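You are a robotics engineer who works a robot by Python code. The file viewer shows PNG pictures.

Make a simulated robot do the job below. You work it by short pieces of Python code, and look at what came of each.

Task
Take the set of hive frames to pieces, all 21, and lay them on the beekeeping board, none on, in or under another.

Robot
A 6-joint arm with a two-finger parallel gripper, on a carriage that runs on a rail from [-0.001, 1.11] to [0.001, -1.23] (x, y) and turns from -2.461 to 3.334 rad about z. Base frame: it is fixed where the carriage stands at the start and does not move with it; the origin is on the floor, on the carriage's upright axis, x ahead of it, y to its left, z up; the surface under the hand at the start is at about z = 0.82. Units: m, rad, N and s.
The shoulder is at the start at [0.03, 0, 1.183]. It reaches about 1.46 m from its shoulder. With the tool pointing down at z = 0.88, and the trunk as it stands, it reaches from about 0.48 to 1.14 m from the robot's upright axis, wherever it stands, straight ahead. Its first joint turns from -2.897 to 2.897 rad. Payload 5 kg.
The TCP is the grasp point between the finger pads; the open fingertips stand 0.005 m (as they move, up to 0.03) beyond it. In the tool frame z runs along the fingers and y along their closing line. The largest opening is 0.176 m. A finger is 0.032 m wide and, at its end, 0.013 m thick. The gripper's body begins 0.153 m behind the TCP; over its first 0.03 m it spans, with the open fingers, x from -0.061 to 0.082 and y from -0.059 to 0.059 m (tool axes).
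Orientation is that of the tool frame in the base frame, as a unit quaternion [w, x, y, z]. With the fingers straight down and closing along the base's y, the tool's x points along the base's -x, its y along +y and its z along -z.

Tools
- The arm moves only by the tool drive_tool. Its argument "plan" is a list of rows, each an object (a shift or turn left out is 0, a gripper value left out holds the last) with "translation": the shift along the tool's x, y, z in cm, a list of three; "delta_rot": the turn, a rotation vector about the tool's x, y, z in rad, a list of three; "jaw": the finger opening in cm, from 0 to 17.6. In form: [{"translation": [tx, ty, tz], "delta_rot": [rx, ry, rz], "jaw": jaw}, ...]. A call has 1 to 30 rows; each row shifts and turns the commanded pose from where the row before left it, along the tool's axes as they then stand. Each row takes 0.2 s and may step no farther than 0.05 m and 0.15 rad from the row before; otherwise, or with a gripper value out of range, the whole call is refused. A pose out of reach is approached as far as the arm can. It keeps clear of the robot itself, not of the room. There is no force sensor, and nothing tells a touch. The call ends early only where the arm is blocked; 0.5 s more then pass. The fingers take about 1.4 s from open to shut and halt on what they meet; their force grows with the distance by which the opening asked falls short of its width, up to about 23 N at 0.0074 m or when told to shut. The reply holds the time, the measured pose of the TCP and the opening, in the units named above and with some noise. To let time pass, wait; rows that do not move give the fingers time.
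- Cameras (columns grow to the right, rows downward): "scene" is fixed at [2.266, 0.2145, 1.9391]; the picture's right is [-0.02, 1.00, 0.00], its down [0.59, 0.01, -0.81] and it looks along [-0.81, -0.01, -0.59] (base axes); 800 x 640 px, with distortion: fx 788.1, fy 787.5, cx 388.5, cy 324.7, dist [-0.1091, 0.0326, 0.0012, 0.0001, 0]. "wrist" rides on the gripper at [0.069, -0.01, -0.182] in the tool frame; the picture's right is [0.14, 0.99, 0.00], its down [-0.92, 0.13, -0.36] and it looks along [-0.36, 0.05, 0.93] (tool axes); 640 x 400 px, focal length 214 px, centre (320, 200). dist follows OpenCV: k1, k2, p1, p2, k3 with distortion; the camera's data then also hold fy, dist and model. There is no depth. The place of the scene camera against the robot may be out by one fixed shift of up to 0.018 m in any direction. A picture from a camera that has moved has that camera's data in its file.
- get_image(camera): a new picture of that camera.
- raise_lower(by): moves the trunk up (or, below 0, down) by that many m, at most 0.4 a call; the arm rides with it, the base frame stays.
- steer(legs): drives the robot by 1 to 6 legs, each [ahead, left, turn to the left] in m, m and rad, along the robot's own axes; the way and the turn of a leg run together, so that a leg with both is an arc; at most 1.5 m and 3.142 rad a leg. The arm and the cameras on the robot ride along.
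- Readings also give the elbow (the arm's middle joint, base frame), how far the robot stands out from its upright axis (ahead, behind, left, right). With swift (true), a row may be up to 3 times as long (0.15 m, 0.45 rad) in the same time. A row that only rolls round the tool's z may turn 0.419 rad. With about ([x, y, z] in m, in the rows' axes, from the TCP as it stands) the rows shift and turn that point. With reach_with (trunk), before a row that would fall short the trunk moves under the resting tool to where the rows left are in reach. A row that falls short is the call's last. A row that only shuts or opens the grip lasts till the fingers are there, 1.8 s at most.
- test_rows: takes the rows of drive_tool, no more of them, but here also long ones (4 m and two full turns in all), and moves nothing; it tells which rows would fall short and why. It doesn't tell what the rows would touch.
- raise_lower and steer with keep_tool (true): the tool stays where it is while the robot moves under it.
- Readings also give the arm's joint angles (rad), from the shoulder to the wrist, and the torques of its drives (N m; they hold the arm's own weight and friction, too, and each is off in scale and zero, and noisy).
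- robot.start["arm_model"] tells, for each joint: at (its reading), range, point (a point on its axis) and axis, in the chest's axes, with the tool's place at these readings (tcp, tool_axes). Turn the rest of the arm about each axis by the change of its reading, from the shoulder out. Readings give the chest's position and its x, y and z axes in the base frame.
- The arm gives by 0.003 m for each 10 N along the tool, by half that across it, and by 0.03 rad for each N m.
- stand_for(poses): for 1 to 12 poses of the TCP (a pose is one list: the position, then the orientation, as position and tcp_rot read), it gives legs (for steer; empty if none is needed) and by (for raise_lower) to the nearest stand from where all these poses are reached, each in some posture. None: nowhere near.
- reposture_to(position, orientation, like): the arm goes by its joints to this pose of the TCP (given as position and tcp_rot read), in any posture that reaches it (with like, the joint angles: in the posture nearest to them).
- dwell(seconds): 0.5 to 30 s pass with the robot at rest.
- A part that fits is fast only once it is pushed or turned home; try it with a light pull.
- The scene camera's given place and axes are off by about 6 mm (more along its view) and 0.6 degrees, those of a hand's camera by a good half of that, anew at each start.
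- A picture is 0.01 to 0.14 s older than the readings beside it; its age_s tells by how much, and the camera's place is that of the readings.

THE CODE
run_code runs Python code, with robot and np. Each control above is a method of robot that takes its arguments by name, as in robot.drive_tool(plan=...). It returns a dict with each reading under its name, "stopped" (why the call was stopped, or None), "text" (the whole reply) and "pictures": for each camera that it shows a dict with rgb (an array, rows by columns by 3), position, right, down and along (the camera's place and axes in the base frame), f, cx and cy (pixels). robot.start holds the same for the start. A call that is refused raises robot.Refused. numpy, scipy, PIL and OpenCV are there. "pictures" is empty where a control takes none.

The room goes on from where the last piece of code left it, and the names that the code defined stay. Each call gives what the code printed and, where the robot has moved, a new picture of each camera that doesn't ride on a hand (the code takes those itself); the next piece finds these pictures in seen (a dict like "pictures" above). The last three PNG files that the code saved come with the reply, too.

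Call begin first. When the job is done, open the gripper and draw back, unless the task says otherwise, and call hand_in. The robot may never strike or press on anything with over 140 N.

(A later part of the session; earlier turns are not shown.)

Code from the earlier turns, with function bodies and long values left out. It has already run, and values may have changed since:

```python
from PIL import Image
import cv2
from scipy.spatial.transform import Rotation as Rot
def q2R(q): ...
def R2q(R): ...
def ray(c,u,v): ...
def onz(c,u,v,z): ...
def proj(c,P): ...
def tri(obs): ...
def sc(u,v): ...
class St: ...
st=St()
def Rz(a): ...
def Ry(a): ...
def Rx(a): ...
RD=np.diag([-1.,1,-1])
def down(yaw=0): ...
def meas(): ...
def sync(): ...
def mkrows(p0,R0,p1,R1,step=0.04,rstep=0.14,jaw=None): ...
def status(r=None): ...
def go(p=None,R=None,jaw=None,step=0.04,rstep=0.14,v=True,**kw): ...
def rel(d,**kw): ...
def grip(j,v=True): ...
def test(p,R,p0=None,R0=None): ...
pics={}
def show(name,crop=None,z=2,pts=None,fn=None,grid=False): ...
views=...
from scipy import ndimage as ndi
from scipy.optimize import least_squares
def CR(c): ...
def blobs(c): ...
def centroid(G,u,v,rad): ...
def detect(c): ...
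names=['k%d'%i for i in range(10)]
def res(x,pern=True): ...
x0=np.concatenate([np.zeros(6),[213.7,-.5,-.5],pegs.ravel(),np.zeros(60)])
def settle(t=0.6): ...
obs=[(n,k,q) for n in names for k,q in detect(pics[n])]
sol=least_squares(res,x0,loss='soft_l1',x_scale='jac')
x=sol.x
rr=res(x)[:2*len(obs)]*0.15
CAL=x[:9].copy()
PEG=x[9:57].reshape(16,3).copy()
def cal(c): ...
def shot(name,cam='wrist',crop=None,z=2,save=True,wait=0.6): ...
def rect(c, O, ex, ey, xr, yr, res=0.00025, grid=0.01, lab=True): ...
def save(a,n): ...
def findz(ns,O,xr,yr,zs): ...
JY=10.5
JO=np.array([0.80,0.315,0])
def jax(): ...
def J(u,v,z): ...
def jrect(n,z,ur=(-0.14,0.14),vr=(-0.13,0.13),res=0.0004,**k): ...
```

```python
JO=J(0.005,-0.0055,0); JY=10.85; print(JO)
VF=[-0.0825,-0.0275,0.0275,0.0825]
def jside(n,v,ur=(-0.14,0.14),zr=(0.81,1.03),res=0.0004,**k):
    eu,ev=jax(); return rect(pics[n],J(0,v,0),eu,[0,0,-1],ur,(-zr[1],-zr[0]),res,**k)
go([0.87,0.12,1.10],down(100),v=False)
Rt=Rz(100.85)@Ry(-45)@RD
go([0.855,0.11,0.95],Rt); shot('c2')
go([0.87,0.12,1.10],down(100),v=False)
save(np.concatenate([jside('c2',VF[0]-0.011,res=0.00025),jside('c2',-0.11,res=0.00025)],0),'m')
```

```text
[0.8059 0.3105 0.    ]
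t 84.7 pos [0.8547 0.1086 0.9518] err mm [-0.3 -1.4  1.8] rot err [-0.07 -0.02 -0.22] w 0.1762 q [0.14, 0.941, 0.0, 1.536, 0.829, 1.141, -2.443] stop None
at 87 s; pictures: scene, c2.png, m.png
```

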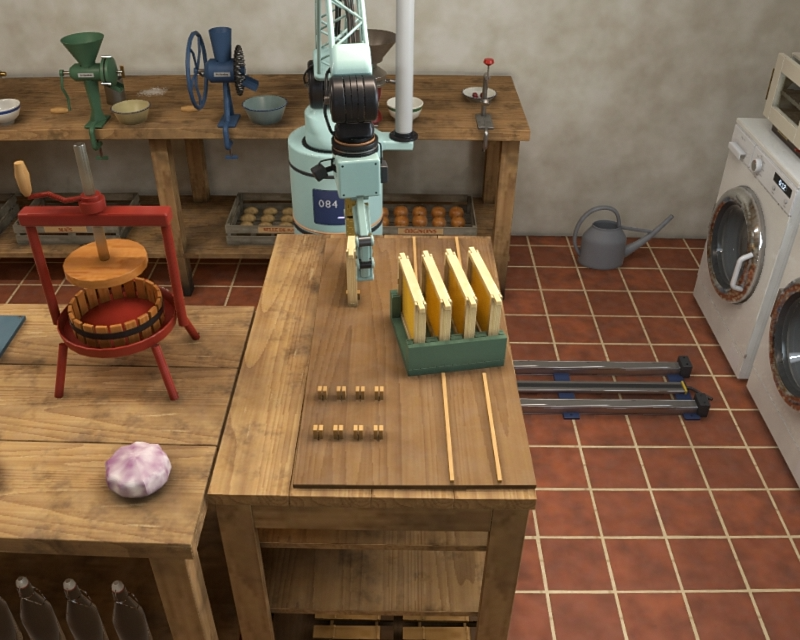

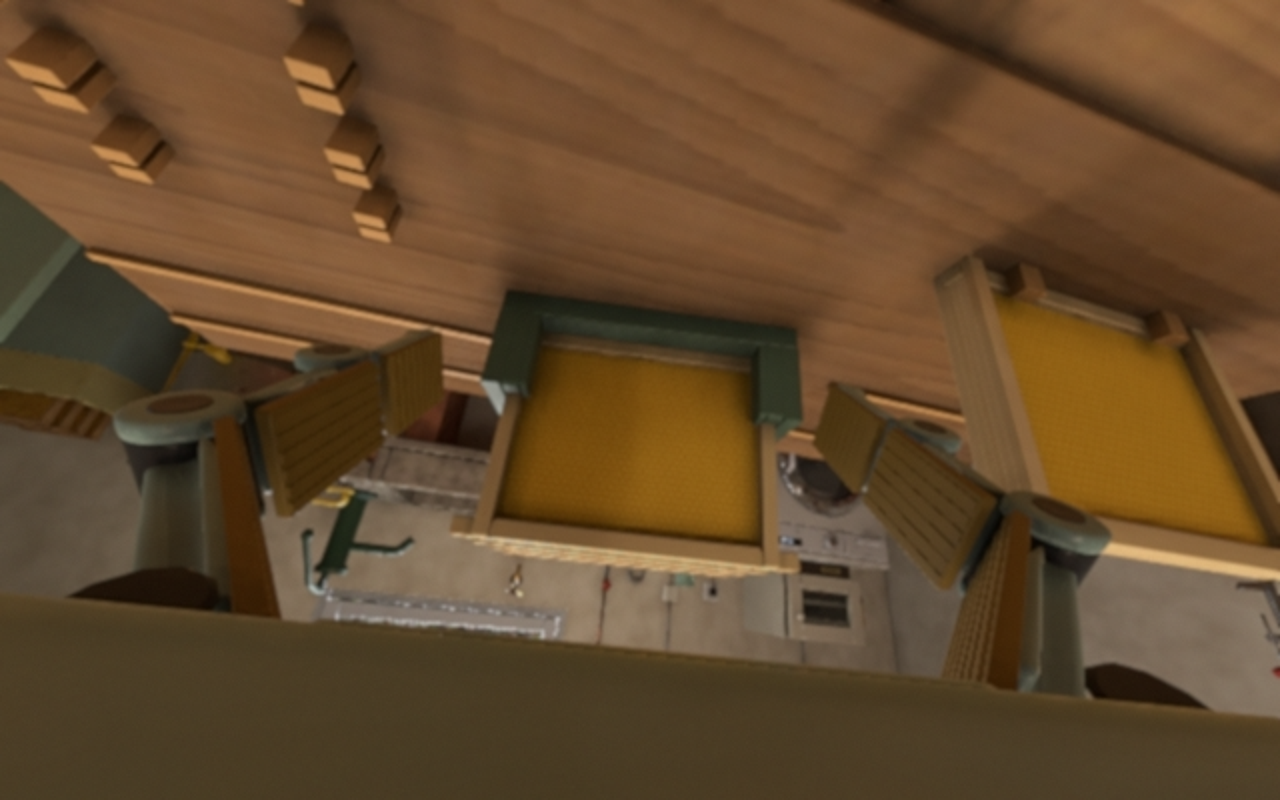

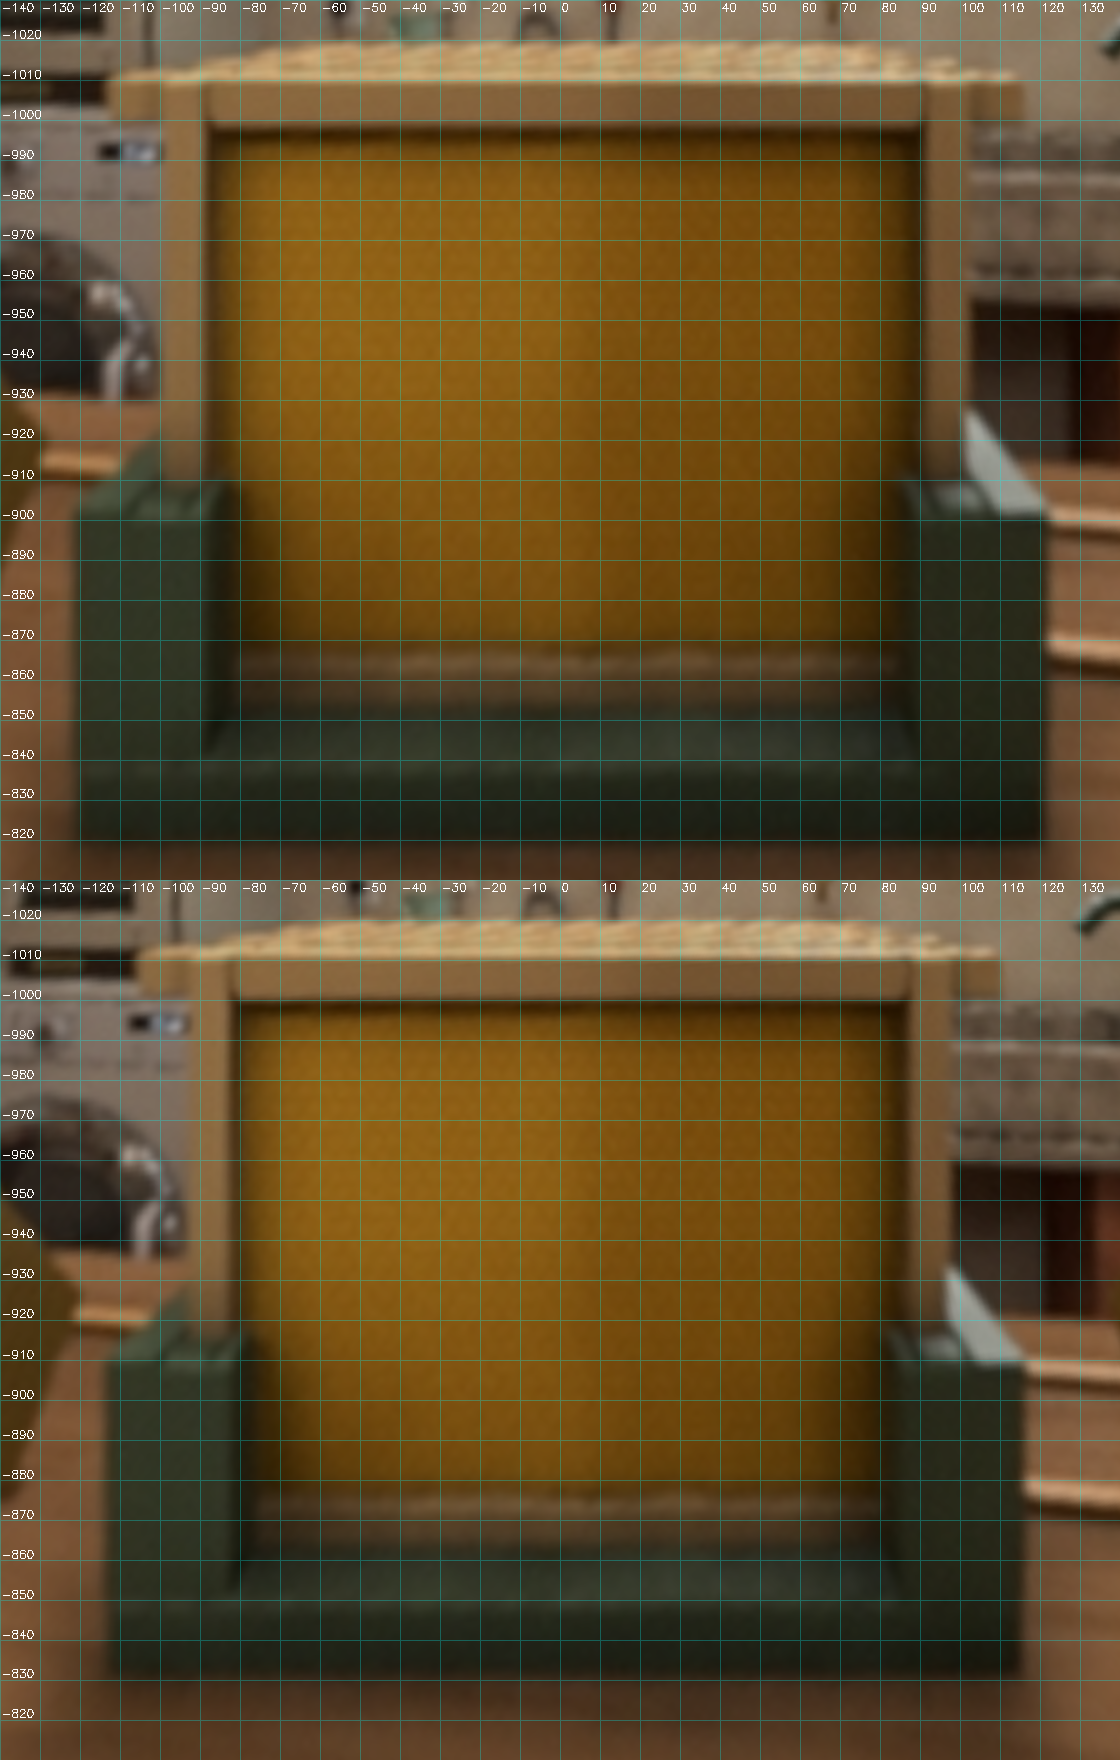

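```python
go([0.85,0.10,1.10],down(10.85),v=False)
def trect(n,x=0.016,yr=(-0.06,0.06),zr=(-0.07,0.05),res=0.00025,**k):
    c=pics[n];p,R=tcp_of(c)
    return rect(c,p+x*R[:,0],R[:,1],-R[:,2],yr,(-zr[1],-zr[0]),res,**k)
# nominal mount from stored pictures
Ms=[];ts=[]
for n,c in pics.items():
    if 'tcp' in c and 'raw' in c:
        p_,R_=c['tcp'];Ms.append(R_.T@c['raw'][1]);ts.append(R_.T@(c['raw'][0]-p_))
MR=Rot.from_matrix(np.array(Ms)).mean().as_matrix();Mt=np.mean(ts,0);print(MR,Mt,np.std(ts,0))
def tcp_of(c):
    R=c['raw'][1]@MR.T; return c['raw'][0]-R@Mt,R
ims=[]
for j in [6,4,2.4,1.2,0.3,0]:
    grip(j); shot('g%g'%j,save=False); ims.append(trect('g%g'%j))
save(np.concatenate([np.concatenate(ims[:3],1),np.concatenate(ims[3:],1)],0),'m')
show('g2.4')
```

```text
[[ 0.1388 -0.9231 -0.3585]
 [ 0.9903  0.1295  0.0499]
 [ 0.0004 -0.362   0.9322]] [ 0.0683 -0.0102 -0.1812] [0.0013 0.001  0.0009]
t 91.1 pos [0.8507 0.0982 1.1   ] err mm [ 0.7 -1.8  0. ] rot err [ 0.37 -0.31  0.05] w 0.06 q [-0.119, 0.634, 0.0, 1.58, 0.005, 0.923, -0.075] stop None
t 92.7 pos [0.8507 0.0983 1.1   ] err mm [ 0.7 -1.7  0. ] rot err [ 0.37 -0.31  0.05] w 0.0403 q [-0.119, 0.634, 0.0, 1.58, 0.005, 0.923, -0.075] stop None
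t 94.1 pos [0.8507 0.0983 1.1   ] err mm [ 0.7 -1.7  0. ] rot err [ 0.37 -0.31  0.05] w 0.0243 q [-0.119, 0.634, 0.0, 1.58, 0.005, 0.923, -0.075] stop None
t 95.5 pos [0.8507 0.0983 1.1   ] err mm [ 0.7 -1.7  0. ] rot err [ 0.37 -0.31  0.05] w 0.0123 q [-0.119, 0.634, 0.0, 1.58, 0.005, 0.923, -0.075] stop None
t 96.9 pos [0.8507 0.0982 1.1   ] err mm [ 0.7 -1.8  0. ] rot err [ 0.37 -0.31  0.05] w 0.0 q [-0.119, 0.634, 0.0, 1.58, 0.003, 0.923, -0.075] stop None
t 97.9 pos [0.8507 0.0983 1.1   ] err mm [ 0.7 -1.7  0. ] rot err [ 0.37 -0.31  0.05] w 0.0 q [-0.119, 0.634, 0.0, 1.58, 0.005, 0.923, -0.075] stop None
at 99 s; pictures: scene, m.png, g2.4.png
```

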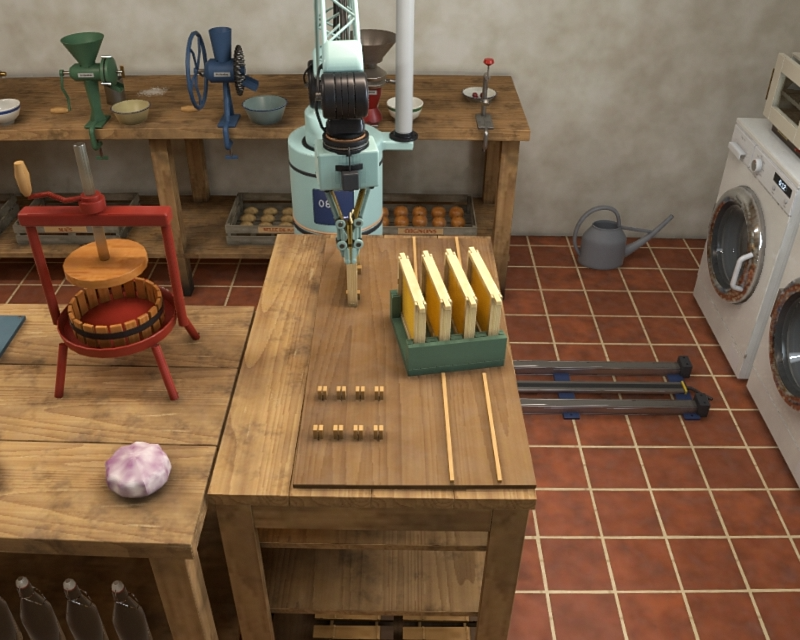

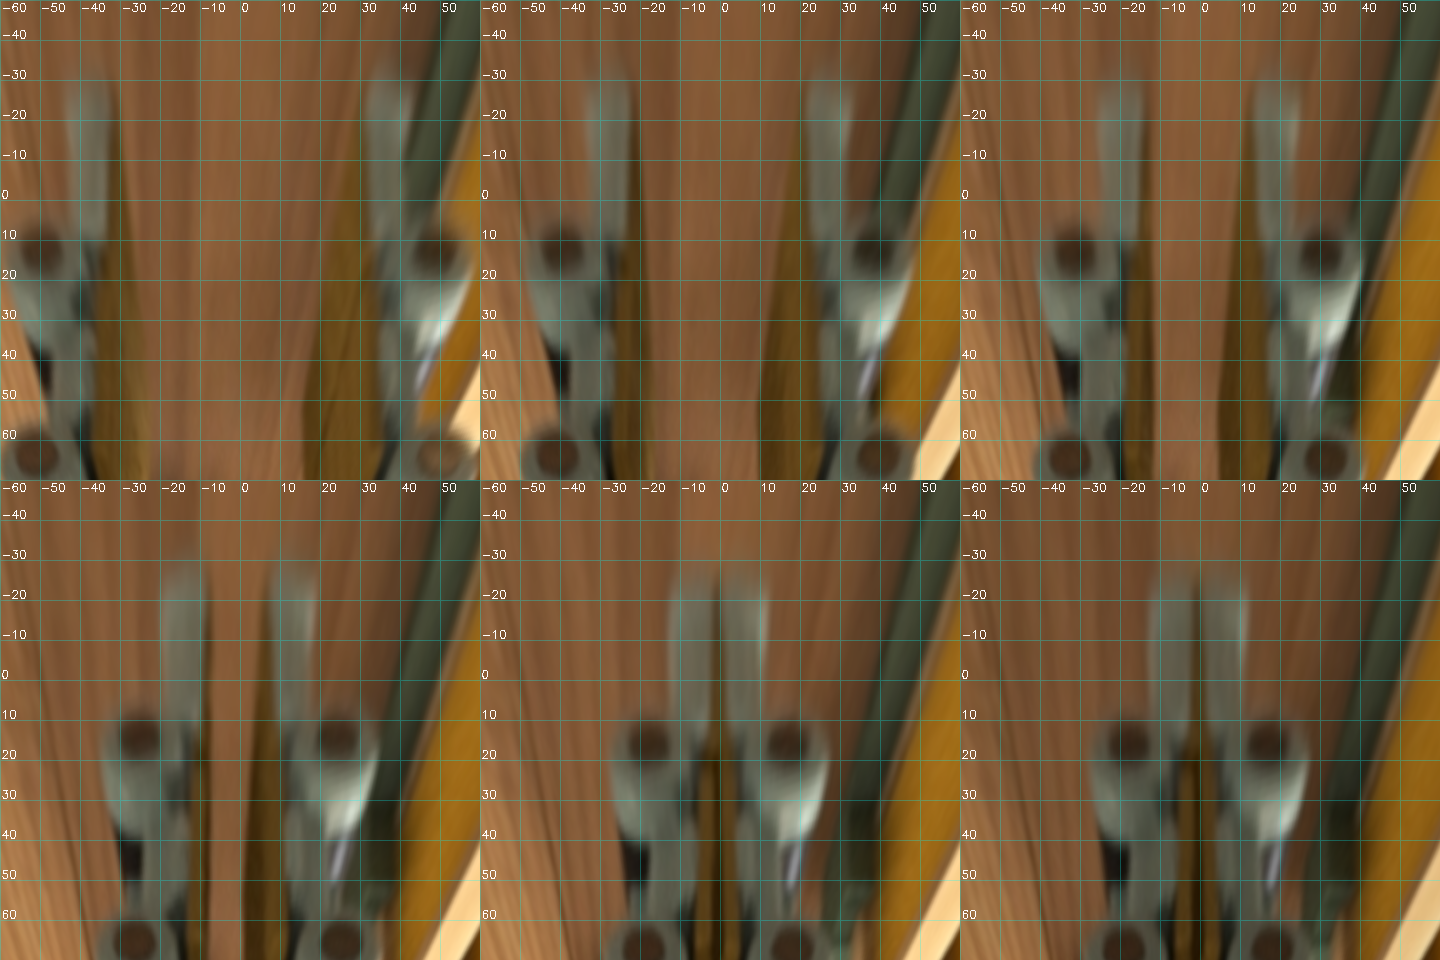

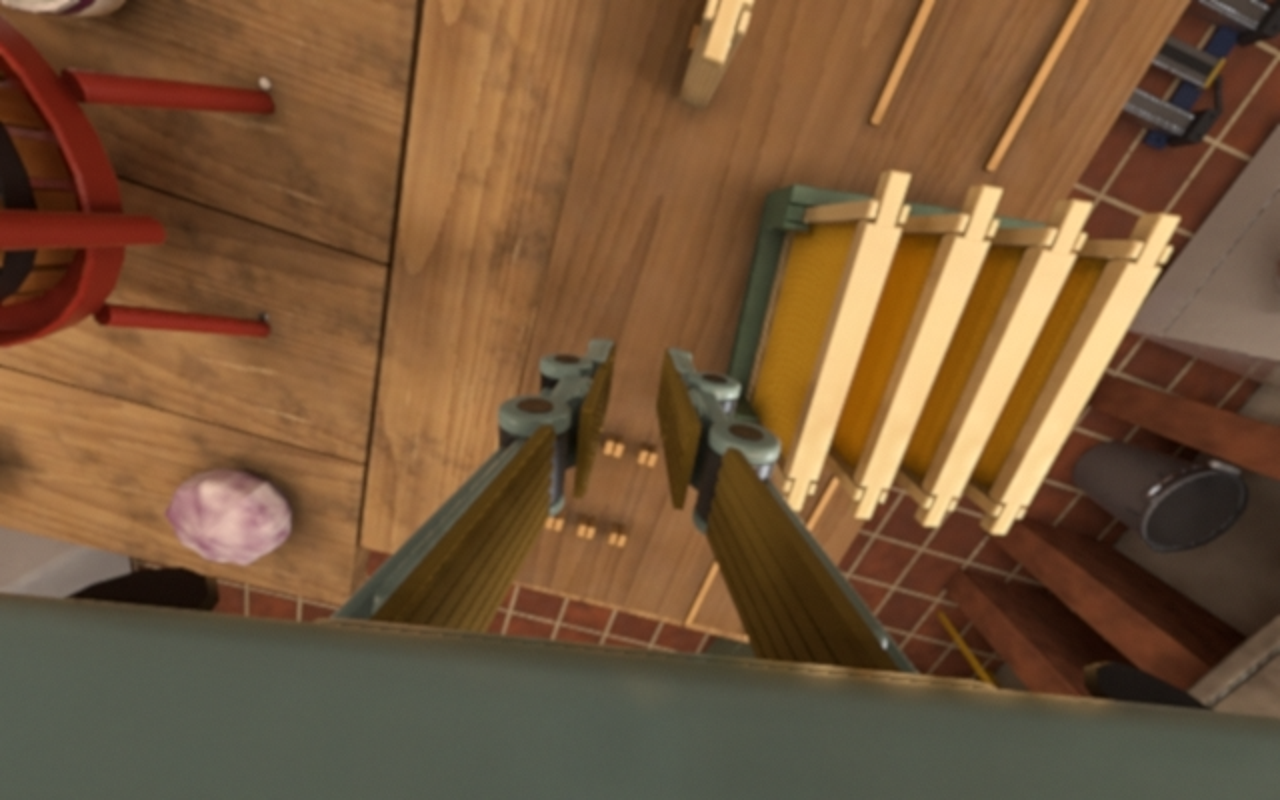

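```python
for i,(P,R) in enumerate(views):
    c=pics['k%d'%i];p_,R_=tcp_of(c)
    print(i,'cam-cmd',np.round((p_-P)*1000,1),'read-cmd',np.round((c['tcp'][0]-P)*1000,1),'rot cam',np.round(np.degrees(Rot.from_matrix(R_@R.T).as_rotvec()),2),'rot read',np.round(np.degrees(Rot.from_matrix(c['tcp'][1]@R.T).as_rotvec()),2))
for n in ['d1','d2','d3','d4','d5','g6','g0']:
    c=pics[n];p_,R_=tcp_of(c);print(n,p_,c['tcp'][0])
```

```text
0 cam-cmd [ 0.4 -0.2  2.4] read-cmd [-0.8 -0.3  1.7] rot cam [ 0.39 -0.25 -0.13] rot read [ 0.4  -0.24 -0.08]
1 cam-cmd [ 0.2 -0.5  2.2] read-cmd [-0.2  0.5  0.5] rot cam [ 0.26  0.17 -0.08] rot read [0.3  0.17 0.  ]
2 cam-cmd [ 0.2 -0.2  1.4] read-cmd [-1.2 -0.2  2.1] rot cam [ 0.08 -0.24  0.25] rot read [ 0.11 -0.23  0.23]
3 cam-cmd [ 0.5 -0.4  1.2] read-cmd [ 0.1 -0.5  0. ] rot cam [ 0.09 -0.2   0.28] rot read [ 0.11 -0.23  0.23]
4 cam-cmd [ 0.8 -1.   1.1] read-cmd [ 0.2 -1.1  1.9] rot cam [ 0.17 -0.17 -0.11] rot read [ 0.27 -0.24 -0.18]
5 cam-cmd [1.1 0.1 1. ] read-cmd [ 0.7 -0.4  1.8] rot cam [0.02 0.04 0.32] rot read [-0.    0.16  0.32]
6 cam-cmd [ 0.3 -1.6  2.4] read-cmd [-1.8  0.1  1.2] rot cam [0.02 0.1  0.02] rot read [0.04 0.16 0.  ]
7 cam-cmd [ 0.8 -0.6  1.1] read-cmd [ 0.1 -0.6  1.8] rot cam [ 0.3  -0.19 -0.1 ] rot read [ 0.27 -0.28 -0.19]
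8 cam-cmd [ 1.1 -1.4  1.9] read-cmd [-0.9 -0.7  2.9] rot cam [ 0.24 -0.02  0.17] rot read [ 0.04 -0.04  0.23]
9 cam-cmd [0.  0.2 2.5] read-cmd [ 0.8 -0.6  2.7] rot cam [ 0.08 -0.02 -0.19] rot read [ 0.   -0.12 -0.31]
d1 [0.9193 0.3288 1.0726] [0.9188 0.3292 1.0735]
d2 [0.799  0.2493 1.072 ] [0.7992 0.2484 1.0727]
d3 [0.7982 0.3682 1.0744] [0.7985 0.3682 1.0751]
d4 [0.7993 0.3073 1.0723] [0.7977 0.3101 1.0711]
d5 [0.8001 0.3076 1.0714] [0.7995 0.3091 1.0711]
g6 [0.8501 0.0975 1.1012] [0.8507 0.0982 1.1   ]
g0 [0.8501 0.0976 1.1012] [0.8507 0.0983 1.1   ]
at 99 s; pictures: none, as the robot has not moved
```

```python
Mt=np.array([0.0686,-0.0095,-0.1815])
def true(wait=0.5):
    c=shot('_t',save=False,wait=wait); return tcp_of(c)
def perr(p,R,pt=None):
    pa,Ra=true(); er=Rot.from_matrix(R@Ra.T).as_rotvec()
    return p-pa,er,pa,Ra
TIP=np.array([0,0,0.025])
def servo(p,R,tol=0.0005,rtol=0.25,n=5,at=TIP,axes=None,v=True,first=True,**k):
    p=np.array(p,float)
    if first: go(p,R,v=False,**k)
    for i in range(n+1):
        pa,Ra=true(); er=Rot.from_matrix(R@Ra.T).as_rotvec(); e=(p+R@at)-(pa+Ra@at)
        if (np.abs(e).max()<tol and np.degrees(np.abs(er).max())<rtol) or i==n: break
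        er2=er*0.7*(np.degrees(np.abs(er))>rtol*0.6)
        Rn=Rot.from_rotvec(er2).as_matrix()@st.R
        pn=st.p+st.R@at+0.85*e-Rn@at
        go(pn,Rn,v=False)
    if v: print('servo it',i,'err mm',np.round(-e*1000,2),'deg',np.round(-np.degrees(er),2),'bias',np.round((st.p-p)*1000,1))
    return pa,Ra
grip(12,v=False)
go([0.75,0.2,1.12],RD,v=False)
servo([0.52,0.26,1.06],RD); shot('e1',save=False)
servo([0.50,0.40,1.00],RD); shot('e2',save=False)
servo([0.50,0.26,1.00],RD); shot('e3',save=False)
def brect(n,z=0.83,xr=(0.3,1.28),yr=(-0.02,0.5),res=0.001,grid=0.05,**k):
    return rect(pics[n],[0,0,z],[0,1,0],[1,0,0],yr,xr,res,grid,**k)
save(np.concatenate([np.concatenate([brect(n,z=z,xr=(0.3,0.7),yr=(0.27,0.5),res=0.0005,grid=0.01) for n in ['e1','e2','e3']],1) for z in (0.83,0.836)],0),'m')
```

```text
servo it 5 err mm [ 0.62  0.27 -0.33] deg [ 0.19 -0.03 -0.01] bias [-0.1  2.4 -1. ]
servo it 5 err mm [-1.06 -1.56 -0.72] deg [ 0.21  0.05 -0.01] bias [-0.6  1.1 -2.9]
servo it 5 err mm [ 0.24 -0.58 -0.1 ] deg [0.15 0.02 0.  ] bias [-0.1  0.6 -1.7]
at 124 s; pictures: scene, m.png
```

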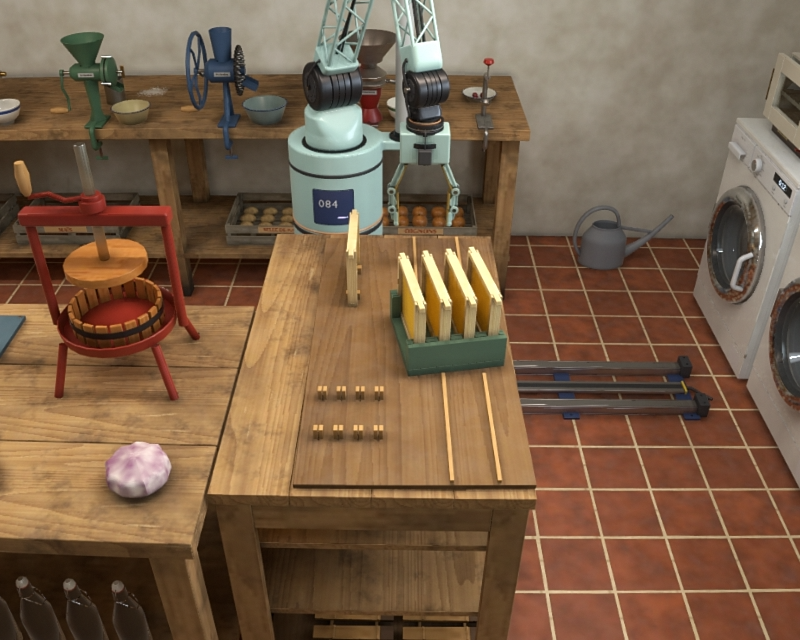

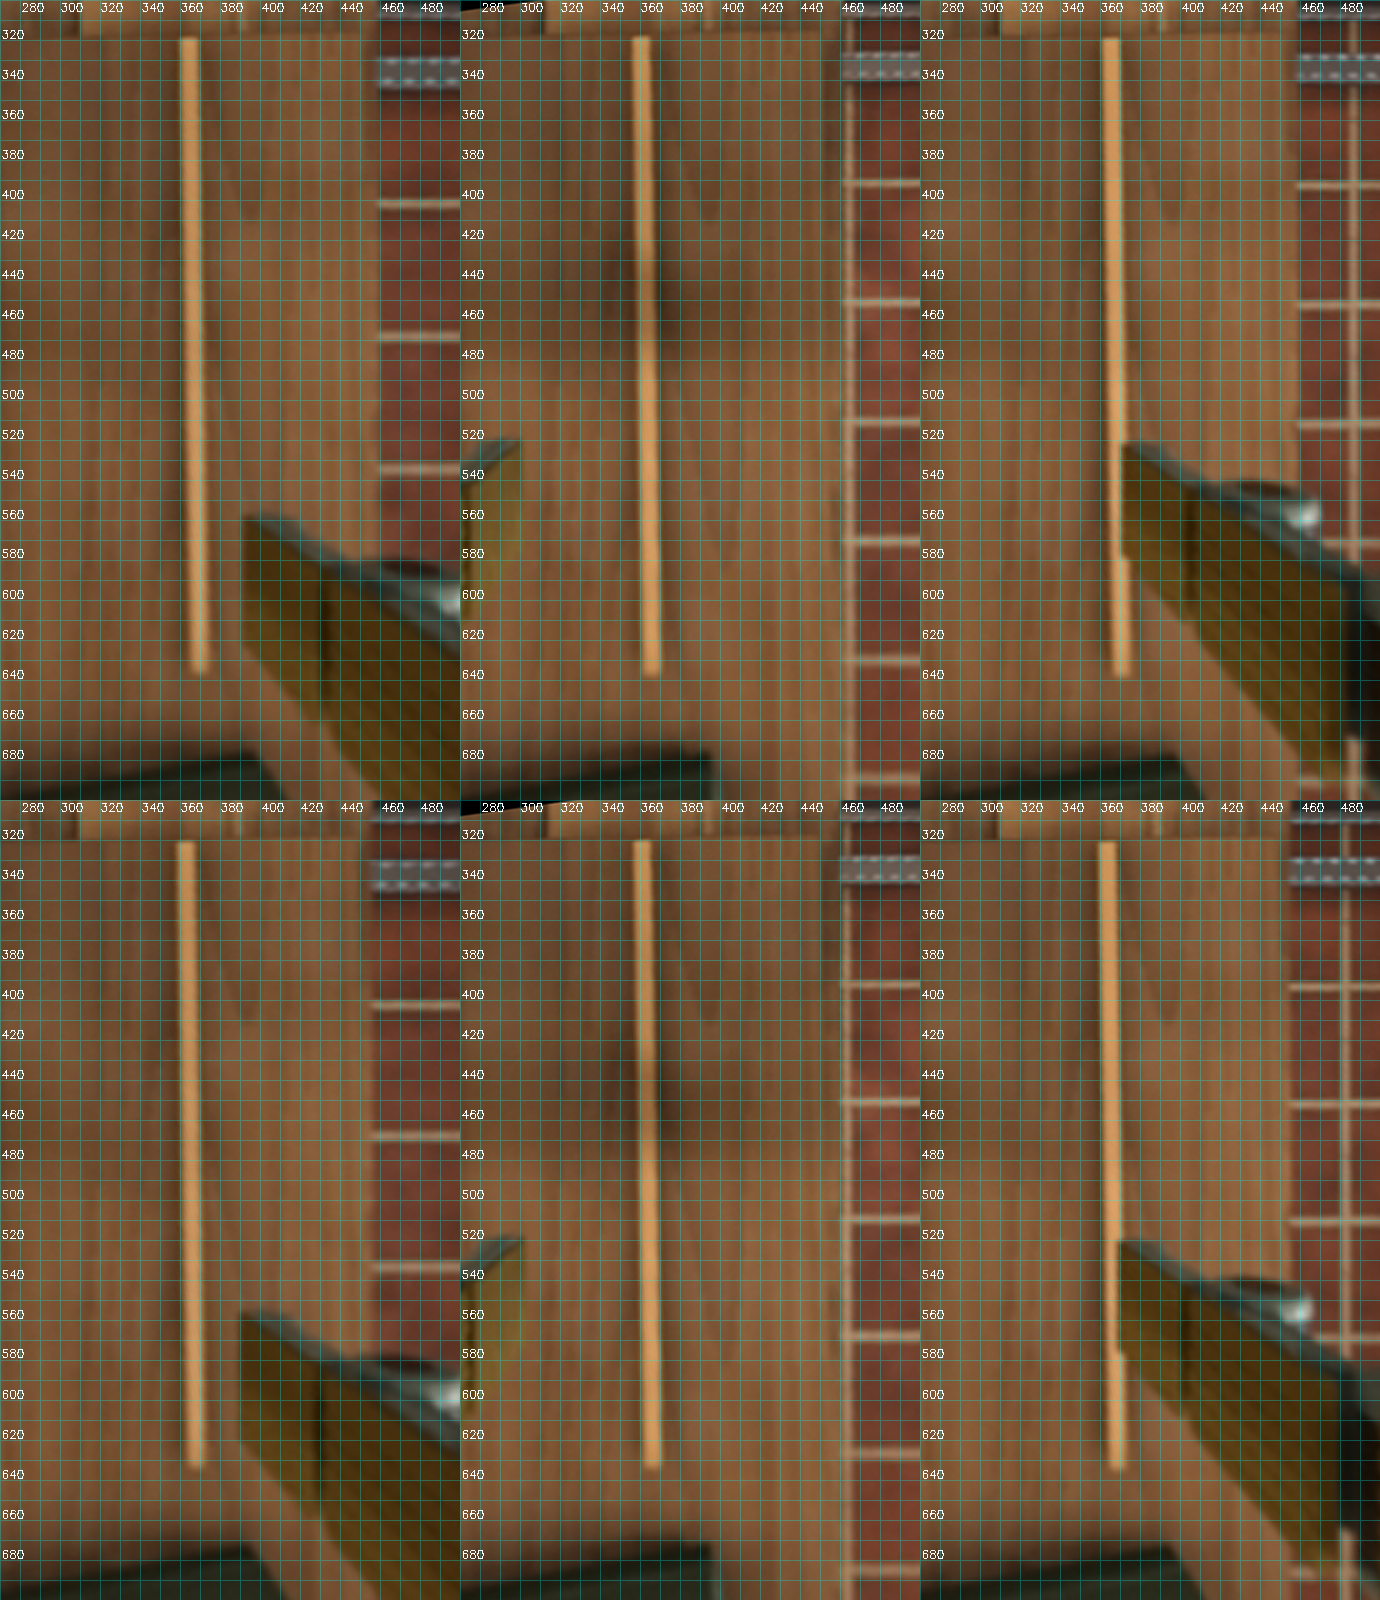

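```python
go([0.6,0.26,1.10],RD,v=False)
go([1.0,0.12,1.08],RD,v=False)
go([1.07,0.10,1.03],RD,v=False)
p0=st.p.copy()
for d in [0,0.3,0.6,0.9,1.2,1.5,2,2.5,3,2.5,2,1.5,1,0.5,0,-0.5,-1,-1,-1]:
    go(p0+[0,d/1000,0],v=False); pa,Ra=true()
    print(d,np.round((pa-p0)*1000,2),np.round(np.degrees(Rot.from_matrix(Ra@RD.T).as_rotvec()),2),np.round((meas()[0]-p0)*1000,1),st.last['joint angles'])
```

```text
0 [ 0.83 -1.71  1.67] [ 0.19 -0.03 -0.17] [-0.6 -0.2  1.9] [-0.094, 1.044, 0.0, 0.848, 0.003, 1.25, 0.093]
0.3 [ 0.73 -1.82  1.67] [ 0.19 -0.03 -0.18] [-0.7 -0.2  2. ] [-0.094, 1.044, 0.0, 0.848, 0.003, 1.25, 0.093]
0.6 [ 0.51 -1.68  0.77] [ 0.19 -0.03 -0.07] [ 0.1 -0.7  3.5] [-0.094, 1.044, 0.0, 0.848, 0.003, 1.251, 0.094]
0.9 [ 0.52 -1.67  0.77] [ 0.19 -0.03 -0.07] [ 0.  -0.7  3.5] [-0.094, 1.044, 0.0, 0.848, 0.003, 1.251, 0.094]
1.2 [ 0.51 -1.67  0.77] [ 0.19 -0.03 -0.06] [ 0.  -0.7  3.5] [-0.094, 1.044, 0.0, 0.848, 0.003, 1.251, 0.094]
1.5 [ 0.89 -0.57  1.63] [ 0.22  0.   -0.05] [-0.2 -1.1  2.5] [-0.096, 1.044, 0.0, 0.848, 0.003, 1.251, 0.094]
2 [-0.44 -1.19  2.04] [ 0.17  0.08 -0.02] [-0.8 -0.1  1.7] [-0.096, 1.044, 0.0, 0.848, 0.003, 1.25, 0.094]
2.5 [ 0.85  1.2  -0.41] [ 0.22 -0.04 -0.07] [-0.7  0.9  1.3] [-0.096, 1.045, 0.0, 0.848, 0.003, 1.25, 0.096]
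3 [-0.31  1.87  0.65] [ 0.31  0.17 -0.17] [0.5 4.  1.1] [-0.098, 1.045, 0.0, 0.848, 0.003, 1.25, 0.098]
2.5 [0.35 0.38 1.71] [ 0.19  0.02 -0.09] [-0.7  1.8  0.9] [-0.096, 1.045, 0.0, 0.848, 0.003, 1.25, 0.096]
2 [0.35 0.37 1.71] [ 0.18  0.02 -0.09] [-0.7  1.8  0.9] [-0.096, 1.045, 0.0, 0.848, 0.003, 1.25, 0.096]
1.5 [-0.38  0.    0.06] [ 0.13  0.06 -0.02] [-0.4  0.4  1.7] [-0.096, 1.044, 0.0, 0.848, 0.003, 1.25, 0.094]
1 [-0.37 -0.01  0.06] [ 0.13  0.06 -0.02] [-0.4  0.4  1.7] [-0.096, 1.044, 0.0, 0.848, 0.003, 1.25, 0.094]
0.5 [-0.5  -1.83  0.28] [ 0.13  0.04 -0.11] [-1.1 -0.6  1. ] [-0.094, 1.042, 0.0, 0.853, 0.003, 1.246, 0.094]
0 [-0.51 -1.84  0.27] [ 0.12  0.04 -0.11] [-1.  -0.6  1. ] [-0.094, 1.042, 0.0, 0.853, 0.003, 1.246, 0.094]
-0.5 [-0.55 -2.82  0.62] [ 0.24  0.02 -0.08] [-1.2 -1.7  1.1] [-0.093, 1.042, 0.0, 0.853, 0.003, 1.246, 0.093]
-1 [-0.55 -2.83  0.62] [ 0.24  0.02 -0.08] [-1.2 -1.7  1.1] [-0.093, 1.042, 0.0, 0.853, 0.003, 1.246, 0.093]
-1 [-0.55 -2.73  0.62] [ 0.24  0.02 -0.07] [-1.2 -1.7  1.1] [-0.093, 1.042, 0.0, 0.853, 0.003, 1.246, 0.093]
-1 [-0.55 -2.73  0.62] [ 0.24  0.02 -0.07] [-1.2 -1.7  1.1] [-0.093, 1.042, 0.0, 0.853, 0.003, 1.246, 0.093]
at 147 s; pictures: scene
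```

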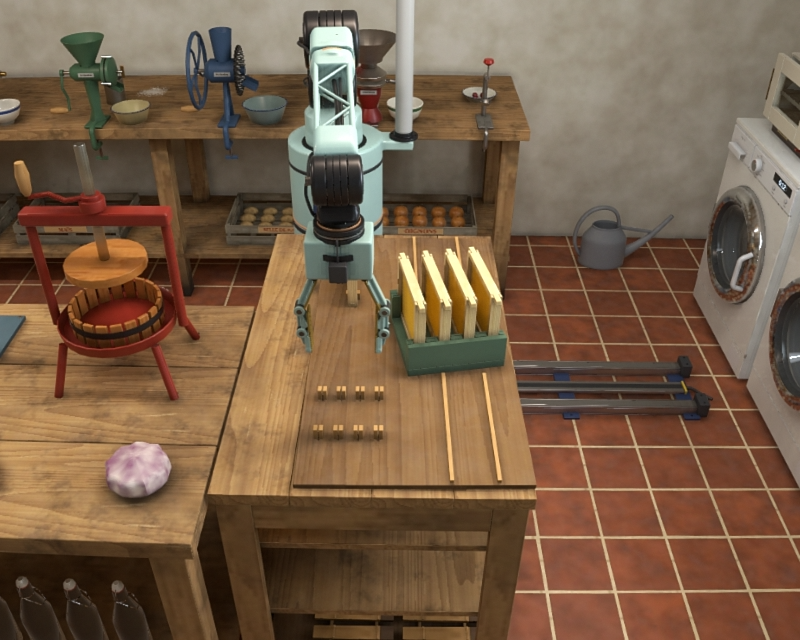

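```python
pegs=PEG.copy()
def pegfix(c,verbose=False):
    ob=detect(c)
    if len(ob)<6: return None
    ks=[k for k,q in ob];qs=np.array([q for k,q in ob]);R0=CR(c);o0=c['position']
    def f(e):
        X=(PEG[ks]-(o0+e[3:]))@(Rot.from_rotvec(e[:3]).as_matrix()@R0)
        return np.concatenate([(np.stack([c['cx']+c['f']*X[:,0]/X[:,2],c['cy']+c['f']*X[:,1]/X[:,2]],1)-qs).ravel()/0.08,e[:3]/0.001,e[3:]/0.0008])
    s=least_squares(f,np.zeros(6),loss='soft_l1',x_scale=1e-3);e=s.x
    pa,Ra=tcp_of(c);dR=Rot.from_rotvec(e[:3]).as_matrix()
    if verbose: print(len(ob),e*1000,(s.fun[:-6]*0.08).std())
    return o0+e[3:]+dR@(pa-o0),dR@Ra,len(ob)
go([1.07,0.10,0.97],RD,v=False)
p0=st.p.copy()
for d in [0,0.3,0.6,0.9,1.2,1.5,1.8,2.1,2.4,2.7,3,2.7,2.4,2.1,1.8,1.5,1.2,0.9,0.6,0.3,0]:
    go(p0+[0,d/1000,0],v=False); pa,Ra=true(); pf,Rf,n=pegfix(pics['_t'])
    print(d,np.round((pa-p0)*1000,2),np.round((pf-p0)*1000,2),np.round(np.degrees(Rot.from_matrix(Rf@RD.T).as_rotvec()),2),n,st.last['joint angles'][0])
```

```text
0 [-0.21 -1.54  1.44] [ 0.3  -1.66  0.71] [ 0.3   0.01 -0.07] 16 -0.094
0.3 [-0.1  -1.54  1.45] [ 0.32 -1.65  0.8 ] [ 0.29  0.01 -0.07] 16 -0.094
0.6 [-0.23 -1.54  1.44] [ 0.28 -1.66  0.83] [ 0.29  0.02 -0.08] 16 -0.094
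0.9 [ 0.75 -0.29  1.76] [ 0.26 -0.53  0.82] [ 0.24  0.02 -0.07] 16 -0.094
1.2 [ 0.75 -0.29  1.76] [ 0.25 -0.53  0.83] [ 0.23  0.02 -0.07] 16 -0.094
1.5 [-0.08  0.72  1.93] [0.03 0.39 0.87] [ 0.25 -0.05 -0.06] 16 -0.096
1.8 [-0.09  0.73  2.03] [0.   0.41 0.89] [ 0.25 -0.05 -0.06] 16 -0.096
2.1 [-0.07  0.73  2.03] [0.04 0.41 0.88] [ 0.25 -0.06 -0.06] 16 -0.096
2.4 [0.67 0.51 1.68] [1.3  1.53 0.95] [ 0.18  0.04 -0.05] 16 -0.098
2.7 [0.66 1.06 1.61] [0.39 1.27 0.93] [ 0.27  0.12 -0.07] 16 -0.098
3 [0.66 1.06 1.61] [0.41 1.28 0.91] [ 0.26  0.12 -0.07] 16 -0.098
2.7 [0.67 1.07 1.62] [0.42 1.29 0.88] [ 0.27  0.11 -0.07] 16 -0.098
2.4 [0.67 1.07 1.62] [0.42 1.3  0.87] [ 0.28  0.11 -0.08] 16 -0.098
2.1 [-0.07  1.44  1.03] [0.19 0.37 0.97] [ 0.26  0.03 -0.05] 16 -0.096
1.8 [-0.07  1.43  1.02] [0.14 0.32 1.05] [ 0.27  0.01 -0.07] 16 -0.096
1.5 [-0.09  1.43  1.02] [0.19 0.3  0.97] [ 0.27  0.03 -0.07] 16 -0.096
1.2 [-0.38 -2.12  1.39] [ 0.24 -0.42  0.94] [ 0.15  0.03 -0.06] 16 -0.094
0.9 [-0.4  -2.13  1.38] [ 0.26 -0.41  0.88] [ 0.15  0.03 -0.06] 16 -0.094
0.6 [-0.39 -2.12  1.39] [ 0.25 -0.39  0.96] [ 0.15  0.03 -0.06] 16 -0.094
0.3 [-0.39 -2.03  1.39] [ 0.27 -0.37  0.87] [ 0.14  0.03 -0.06] 16 -0.094
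0 [-0.57 -2.    2.  ] [ 0.29 -1.69  1.01] [ 0.26  0.03 -0.08] 16 -0.094
at 166 s; pictures: scene
```

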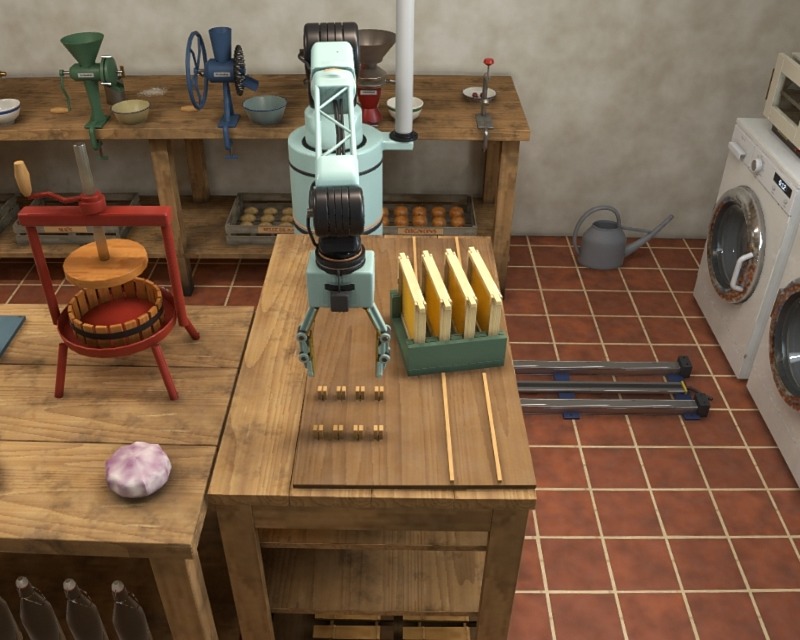

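```python
go([1.07,0.10,1.10],RD,jaw=17.6,v=False)
go([1.08,0.30,1.04],RD,v=False); shot('e4',save=False)
go([1.06,0.38,0.98],RD,v=False); shot('e5',save=False)
go([1.06,0.30,1.10],RD,v=False)
go([0.82,0.08,1.12],RD,v=False); shot('e6',save=False)
save(np.concatenate([brect(n,grid=0.02) for n in ['e1','e6','e4']],1),'m')
save(np.concatenate([np.concatenate([brect(n,z=z,xr=(0.92,1.28),yr=(0.28,0.5),res=0.0005,grid=0.01) for n in ['e4','e5','k2']],1) for z in (0.83,0.838)],0),'m2')
eu=np.array([1,0.015,0.]);save(rect(pics['c2'],[0,0.308-0.015,0],eu,[0,0,-1],(0.93,1.28),(-0.87,-0.80),0.00025),'m3')
```

```text
at 175 s; pictures: scene, m.png, m2.png, m3.png
```

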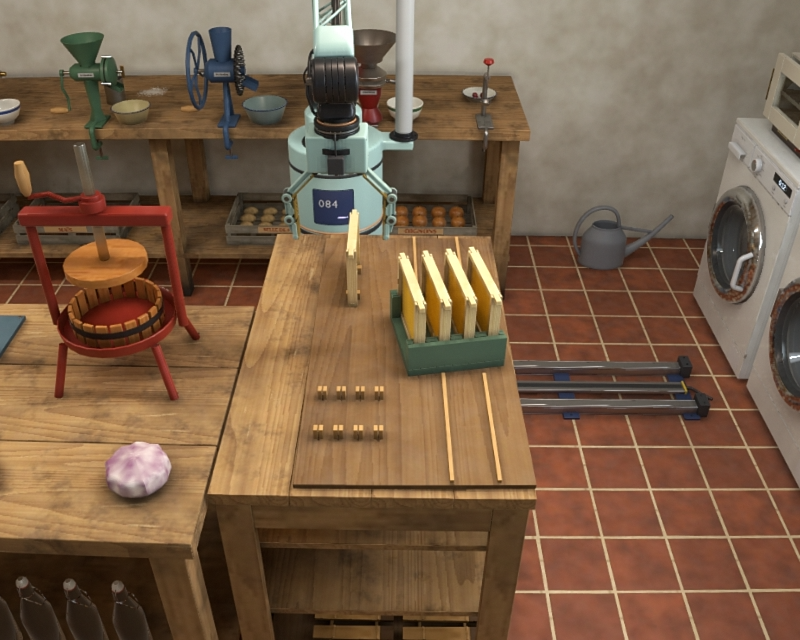

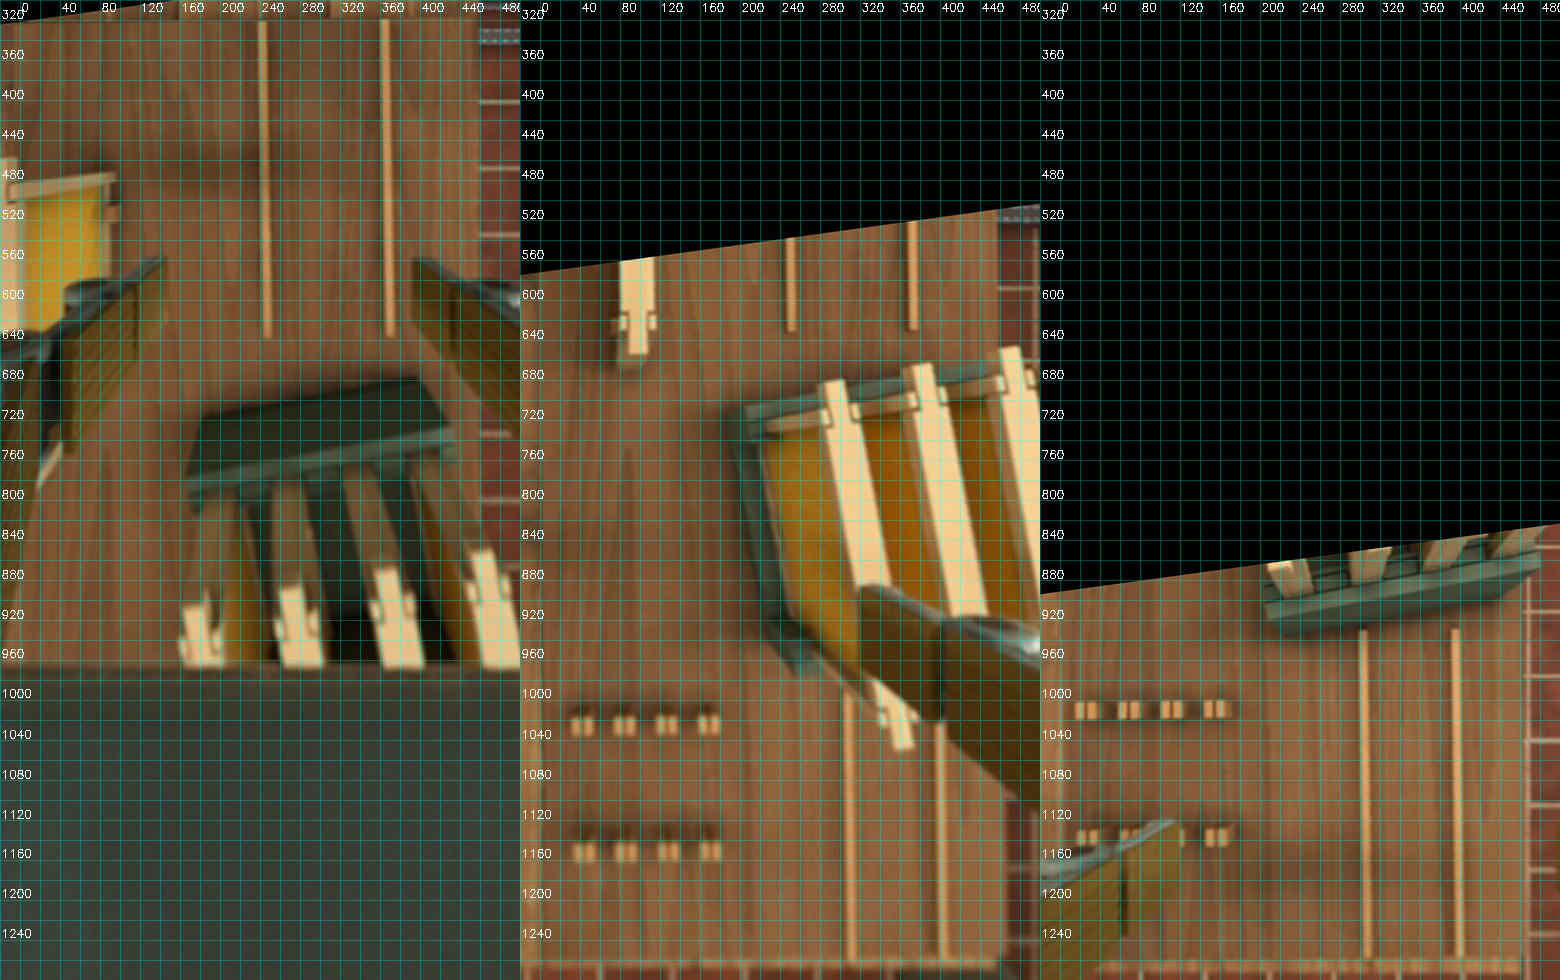

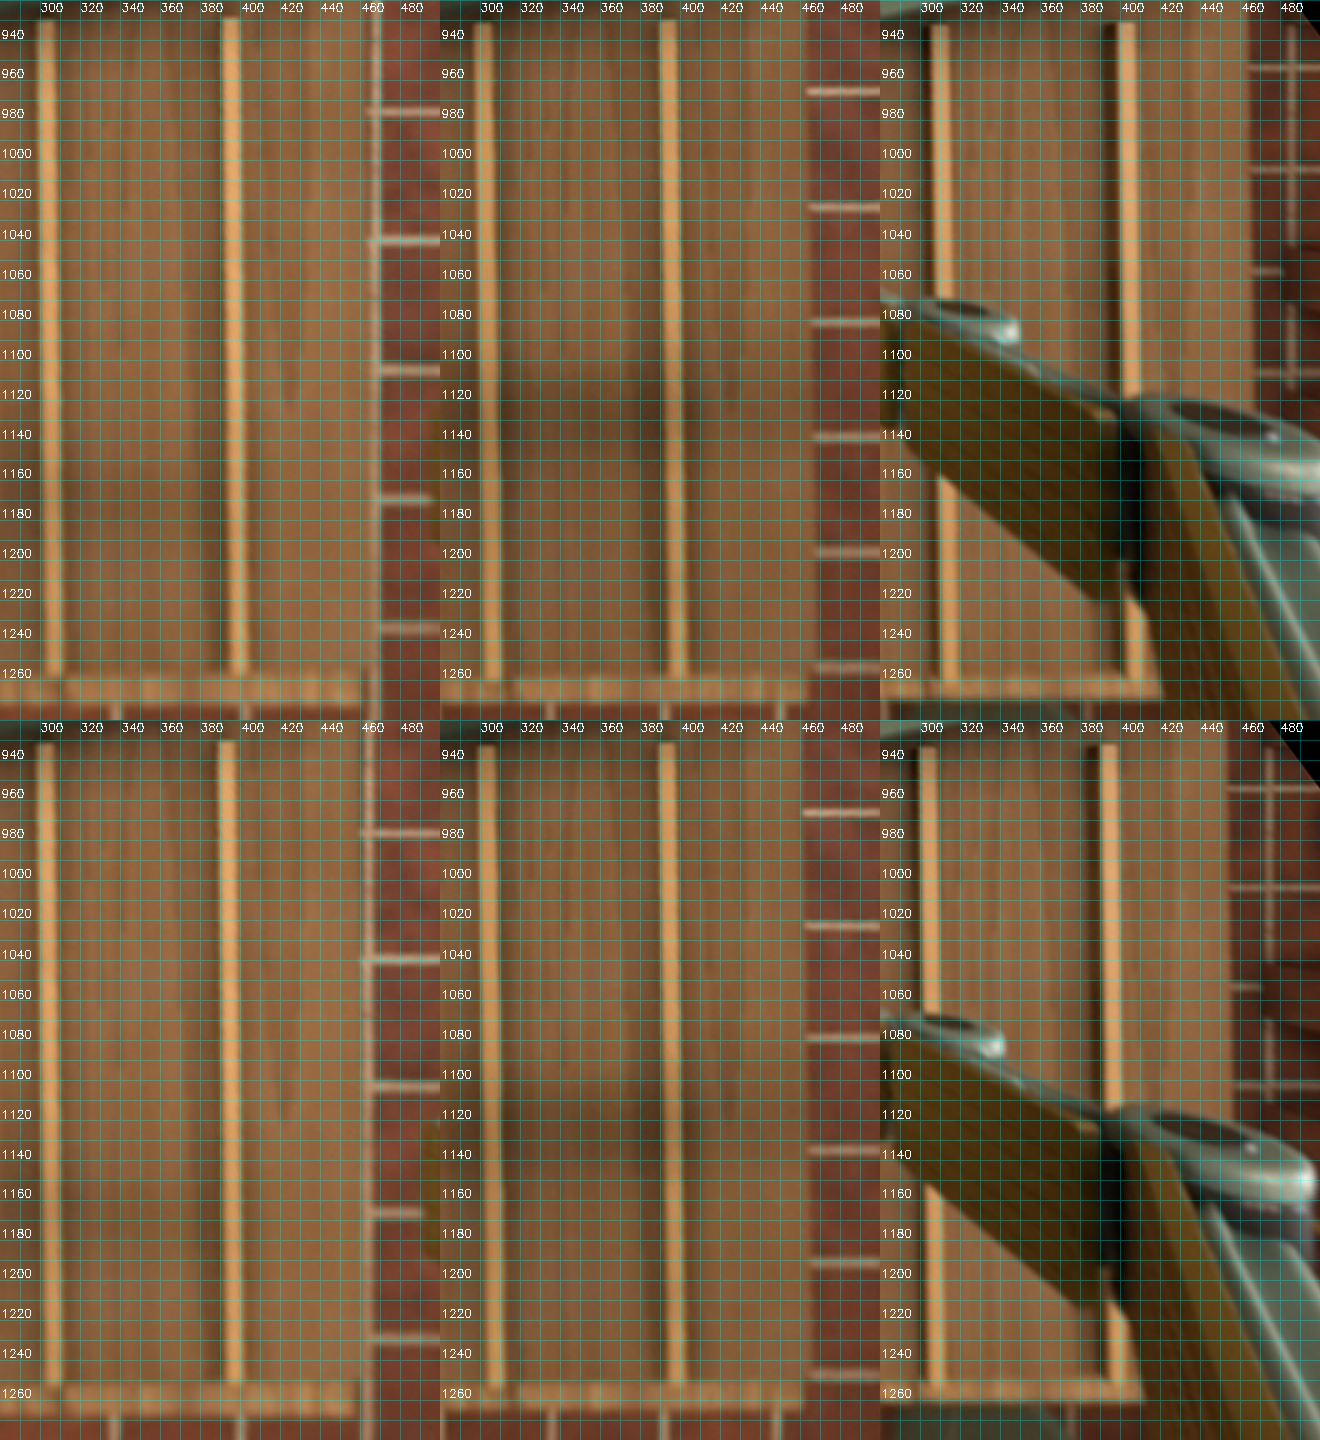

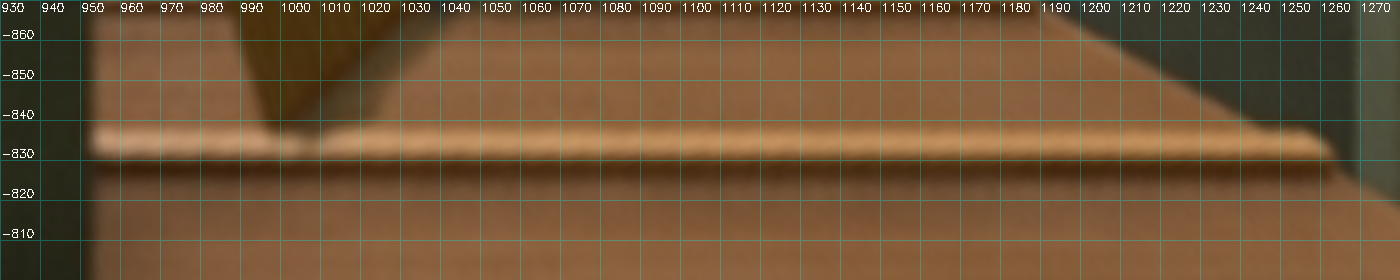

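```python
BIAS=np.array([-0.0003,-0.0015,0.0016])   # actual minus commanded
def goa(p,R=None,**k): return go(np.array(p,float)-BIAS,R,**k)
def cur(): return st.p+BIAS
def edges(c,O,ea,eb,alist,half,ch=1,res=0.0001,span=0.004):
    # find two edges of a bright strip centred near O, strip along ea, across eb
    out=[]
    for a in alist:
        im=rect(c,np.array(O)+a*np.array(ea),eb,ea,(-half-span,half+span),(-0.002,0.002),res,grid=0).astype(float)[:,:,ch].mean(0)
        g=ndi.gaussian_filter1d(im,4,order=1);bs=-half-span+np.arange(len(g))*res
        m=bs<-half+span;l=bs[m][np.argmax(g[m])];m=bs>half-span;r=bs[m][np.argmin(g[m])]
        out.append((a,(l+r)/2,r-l))
    return np.array(out)
def look_top(k,name='_t'):
    c=shot(name,save=False);eu,ev=jax();pa,Ra=tcp_of(c)
    e=edges(c,J(0,VF[k],1.0105),eu,ev,[-0.075,-0.06,-0.045,-0.03,-0.02],0.011)
    sl,ic=np.polyfit(e[:,0],e[:,1],1)
    tip=pa+Ra@[0,0,0.025]
    dv=(J(0,VF[k]+e[:,1].mean()-0*sl,0)-tip)@ev
    print('bar v offs',np.round(e[:,1]*1000,2),'w',np.round(e[:,2]*1000,1),'bar-tip dv mm',round(dv*1000,2),'tip',tip,'rot',np.round(np.degrees(Rot.from_matrix(Ra@st.R.T).as_rotvec()),2))
    return dv
RJ=down(JY)
goa(J(0,VF[0],1.10),RJ,jaw=4.0)
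goa(J(0,VF[0],1.05),RJ)
dv=look_top(0);show('_t',crop=(200,40,440,300),z=4)
```

```text
t 176.3 pos [0.8204 0.2312 1.1011] err mm [-1.3  0.2  2.7] rot err [-0.24  0.09  0.06] w 0.0437 q [-0.286, 0.634, 0.0, 1.581, -0.003, 0.93, 0.096] stop None
t 177.1 pos [0.8208 0.2309 1.0502] err mm [-0.9 -0.1  1.8] rot err [-0.02  0.23  0.06] w 0.0399 q [-0.284, 0.679, 0.0, 1.616, 0.0, 0.852, 0.094] stop None
bar v offs [0.5  0.55 0.5  0.55 0.5 ] w [22.6 22.7 22.6 22.9 22.4] bar-tip dv mm -0.5 tip [0.8213 0.2305 1.0251] rot [-0.02  0.01 -0.  ]
at 178 s; pictures: scene, _t.png
```

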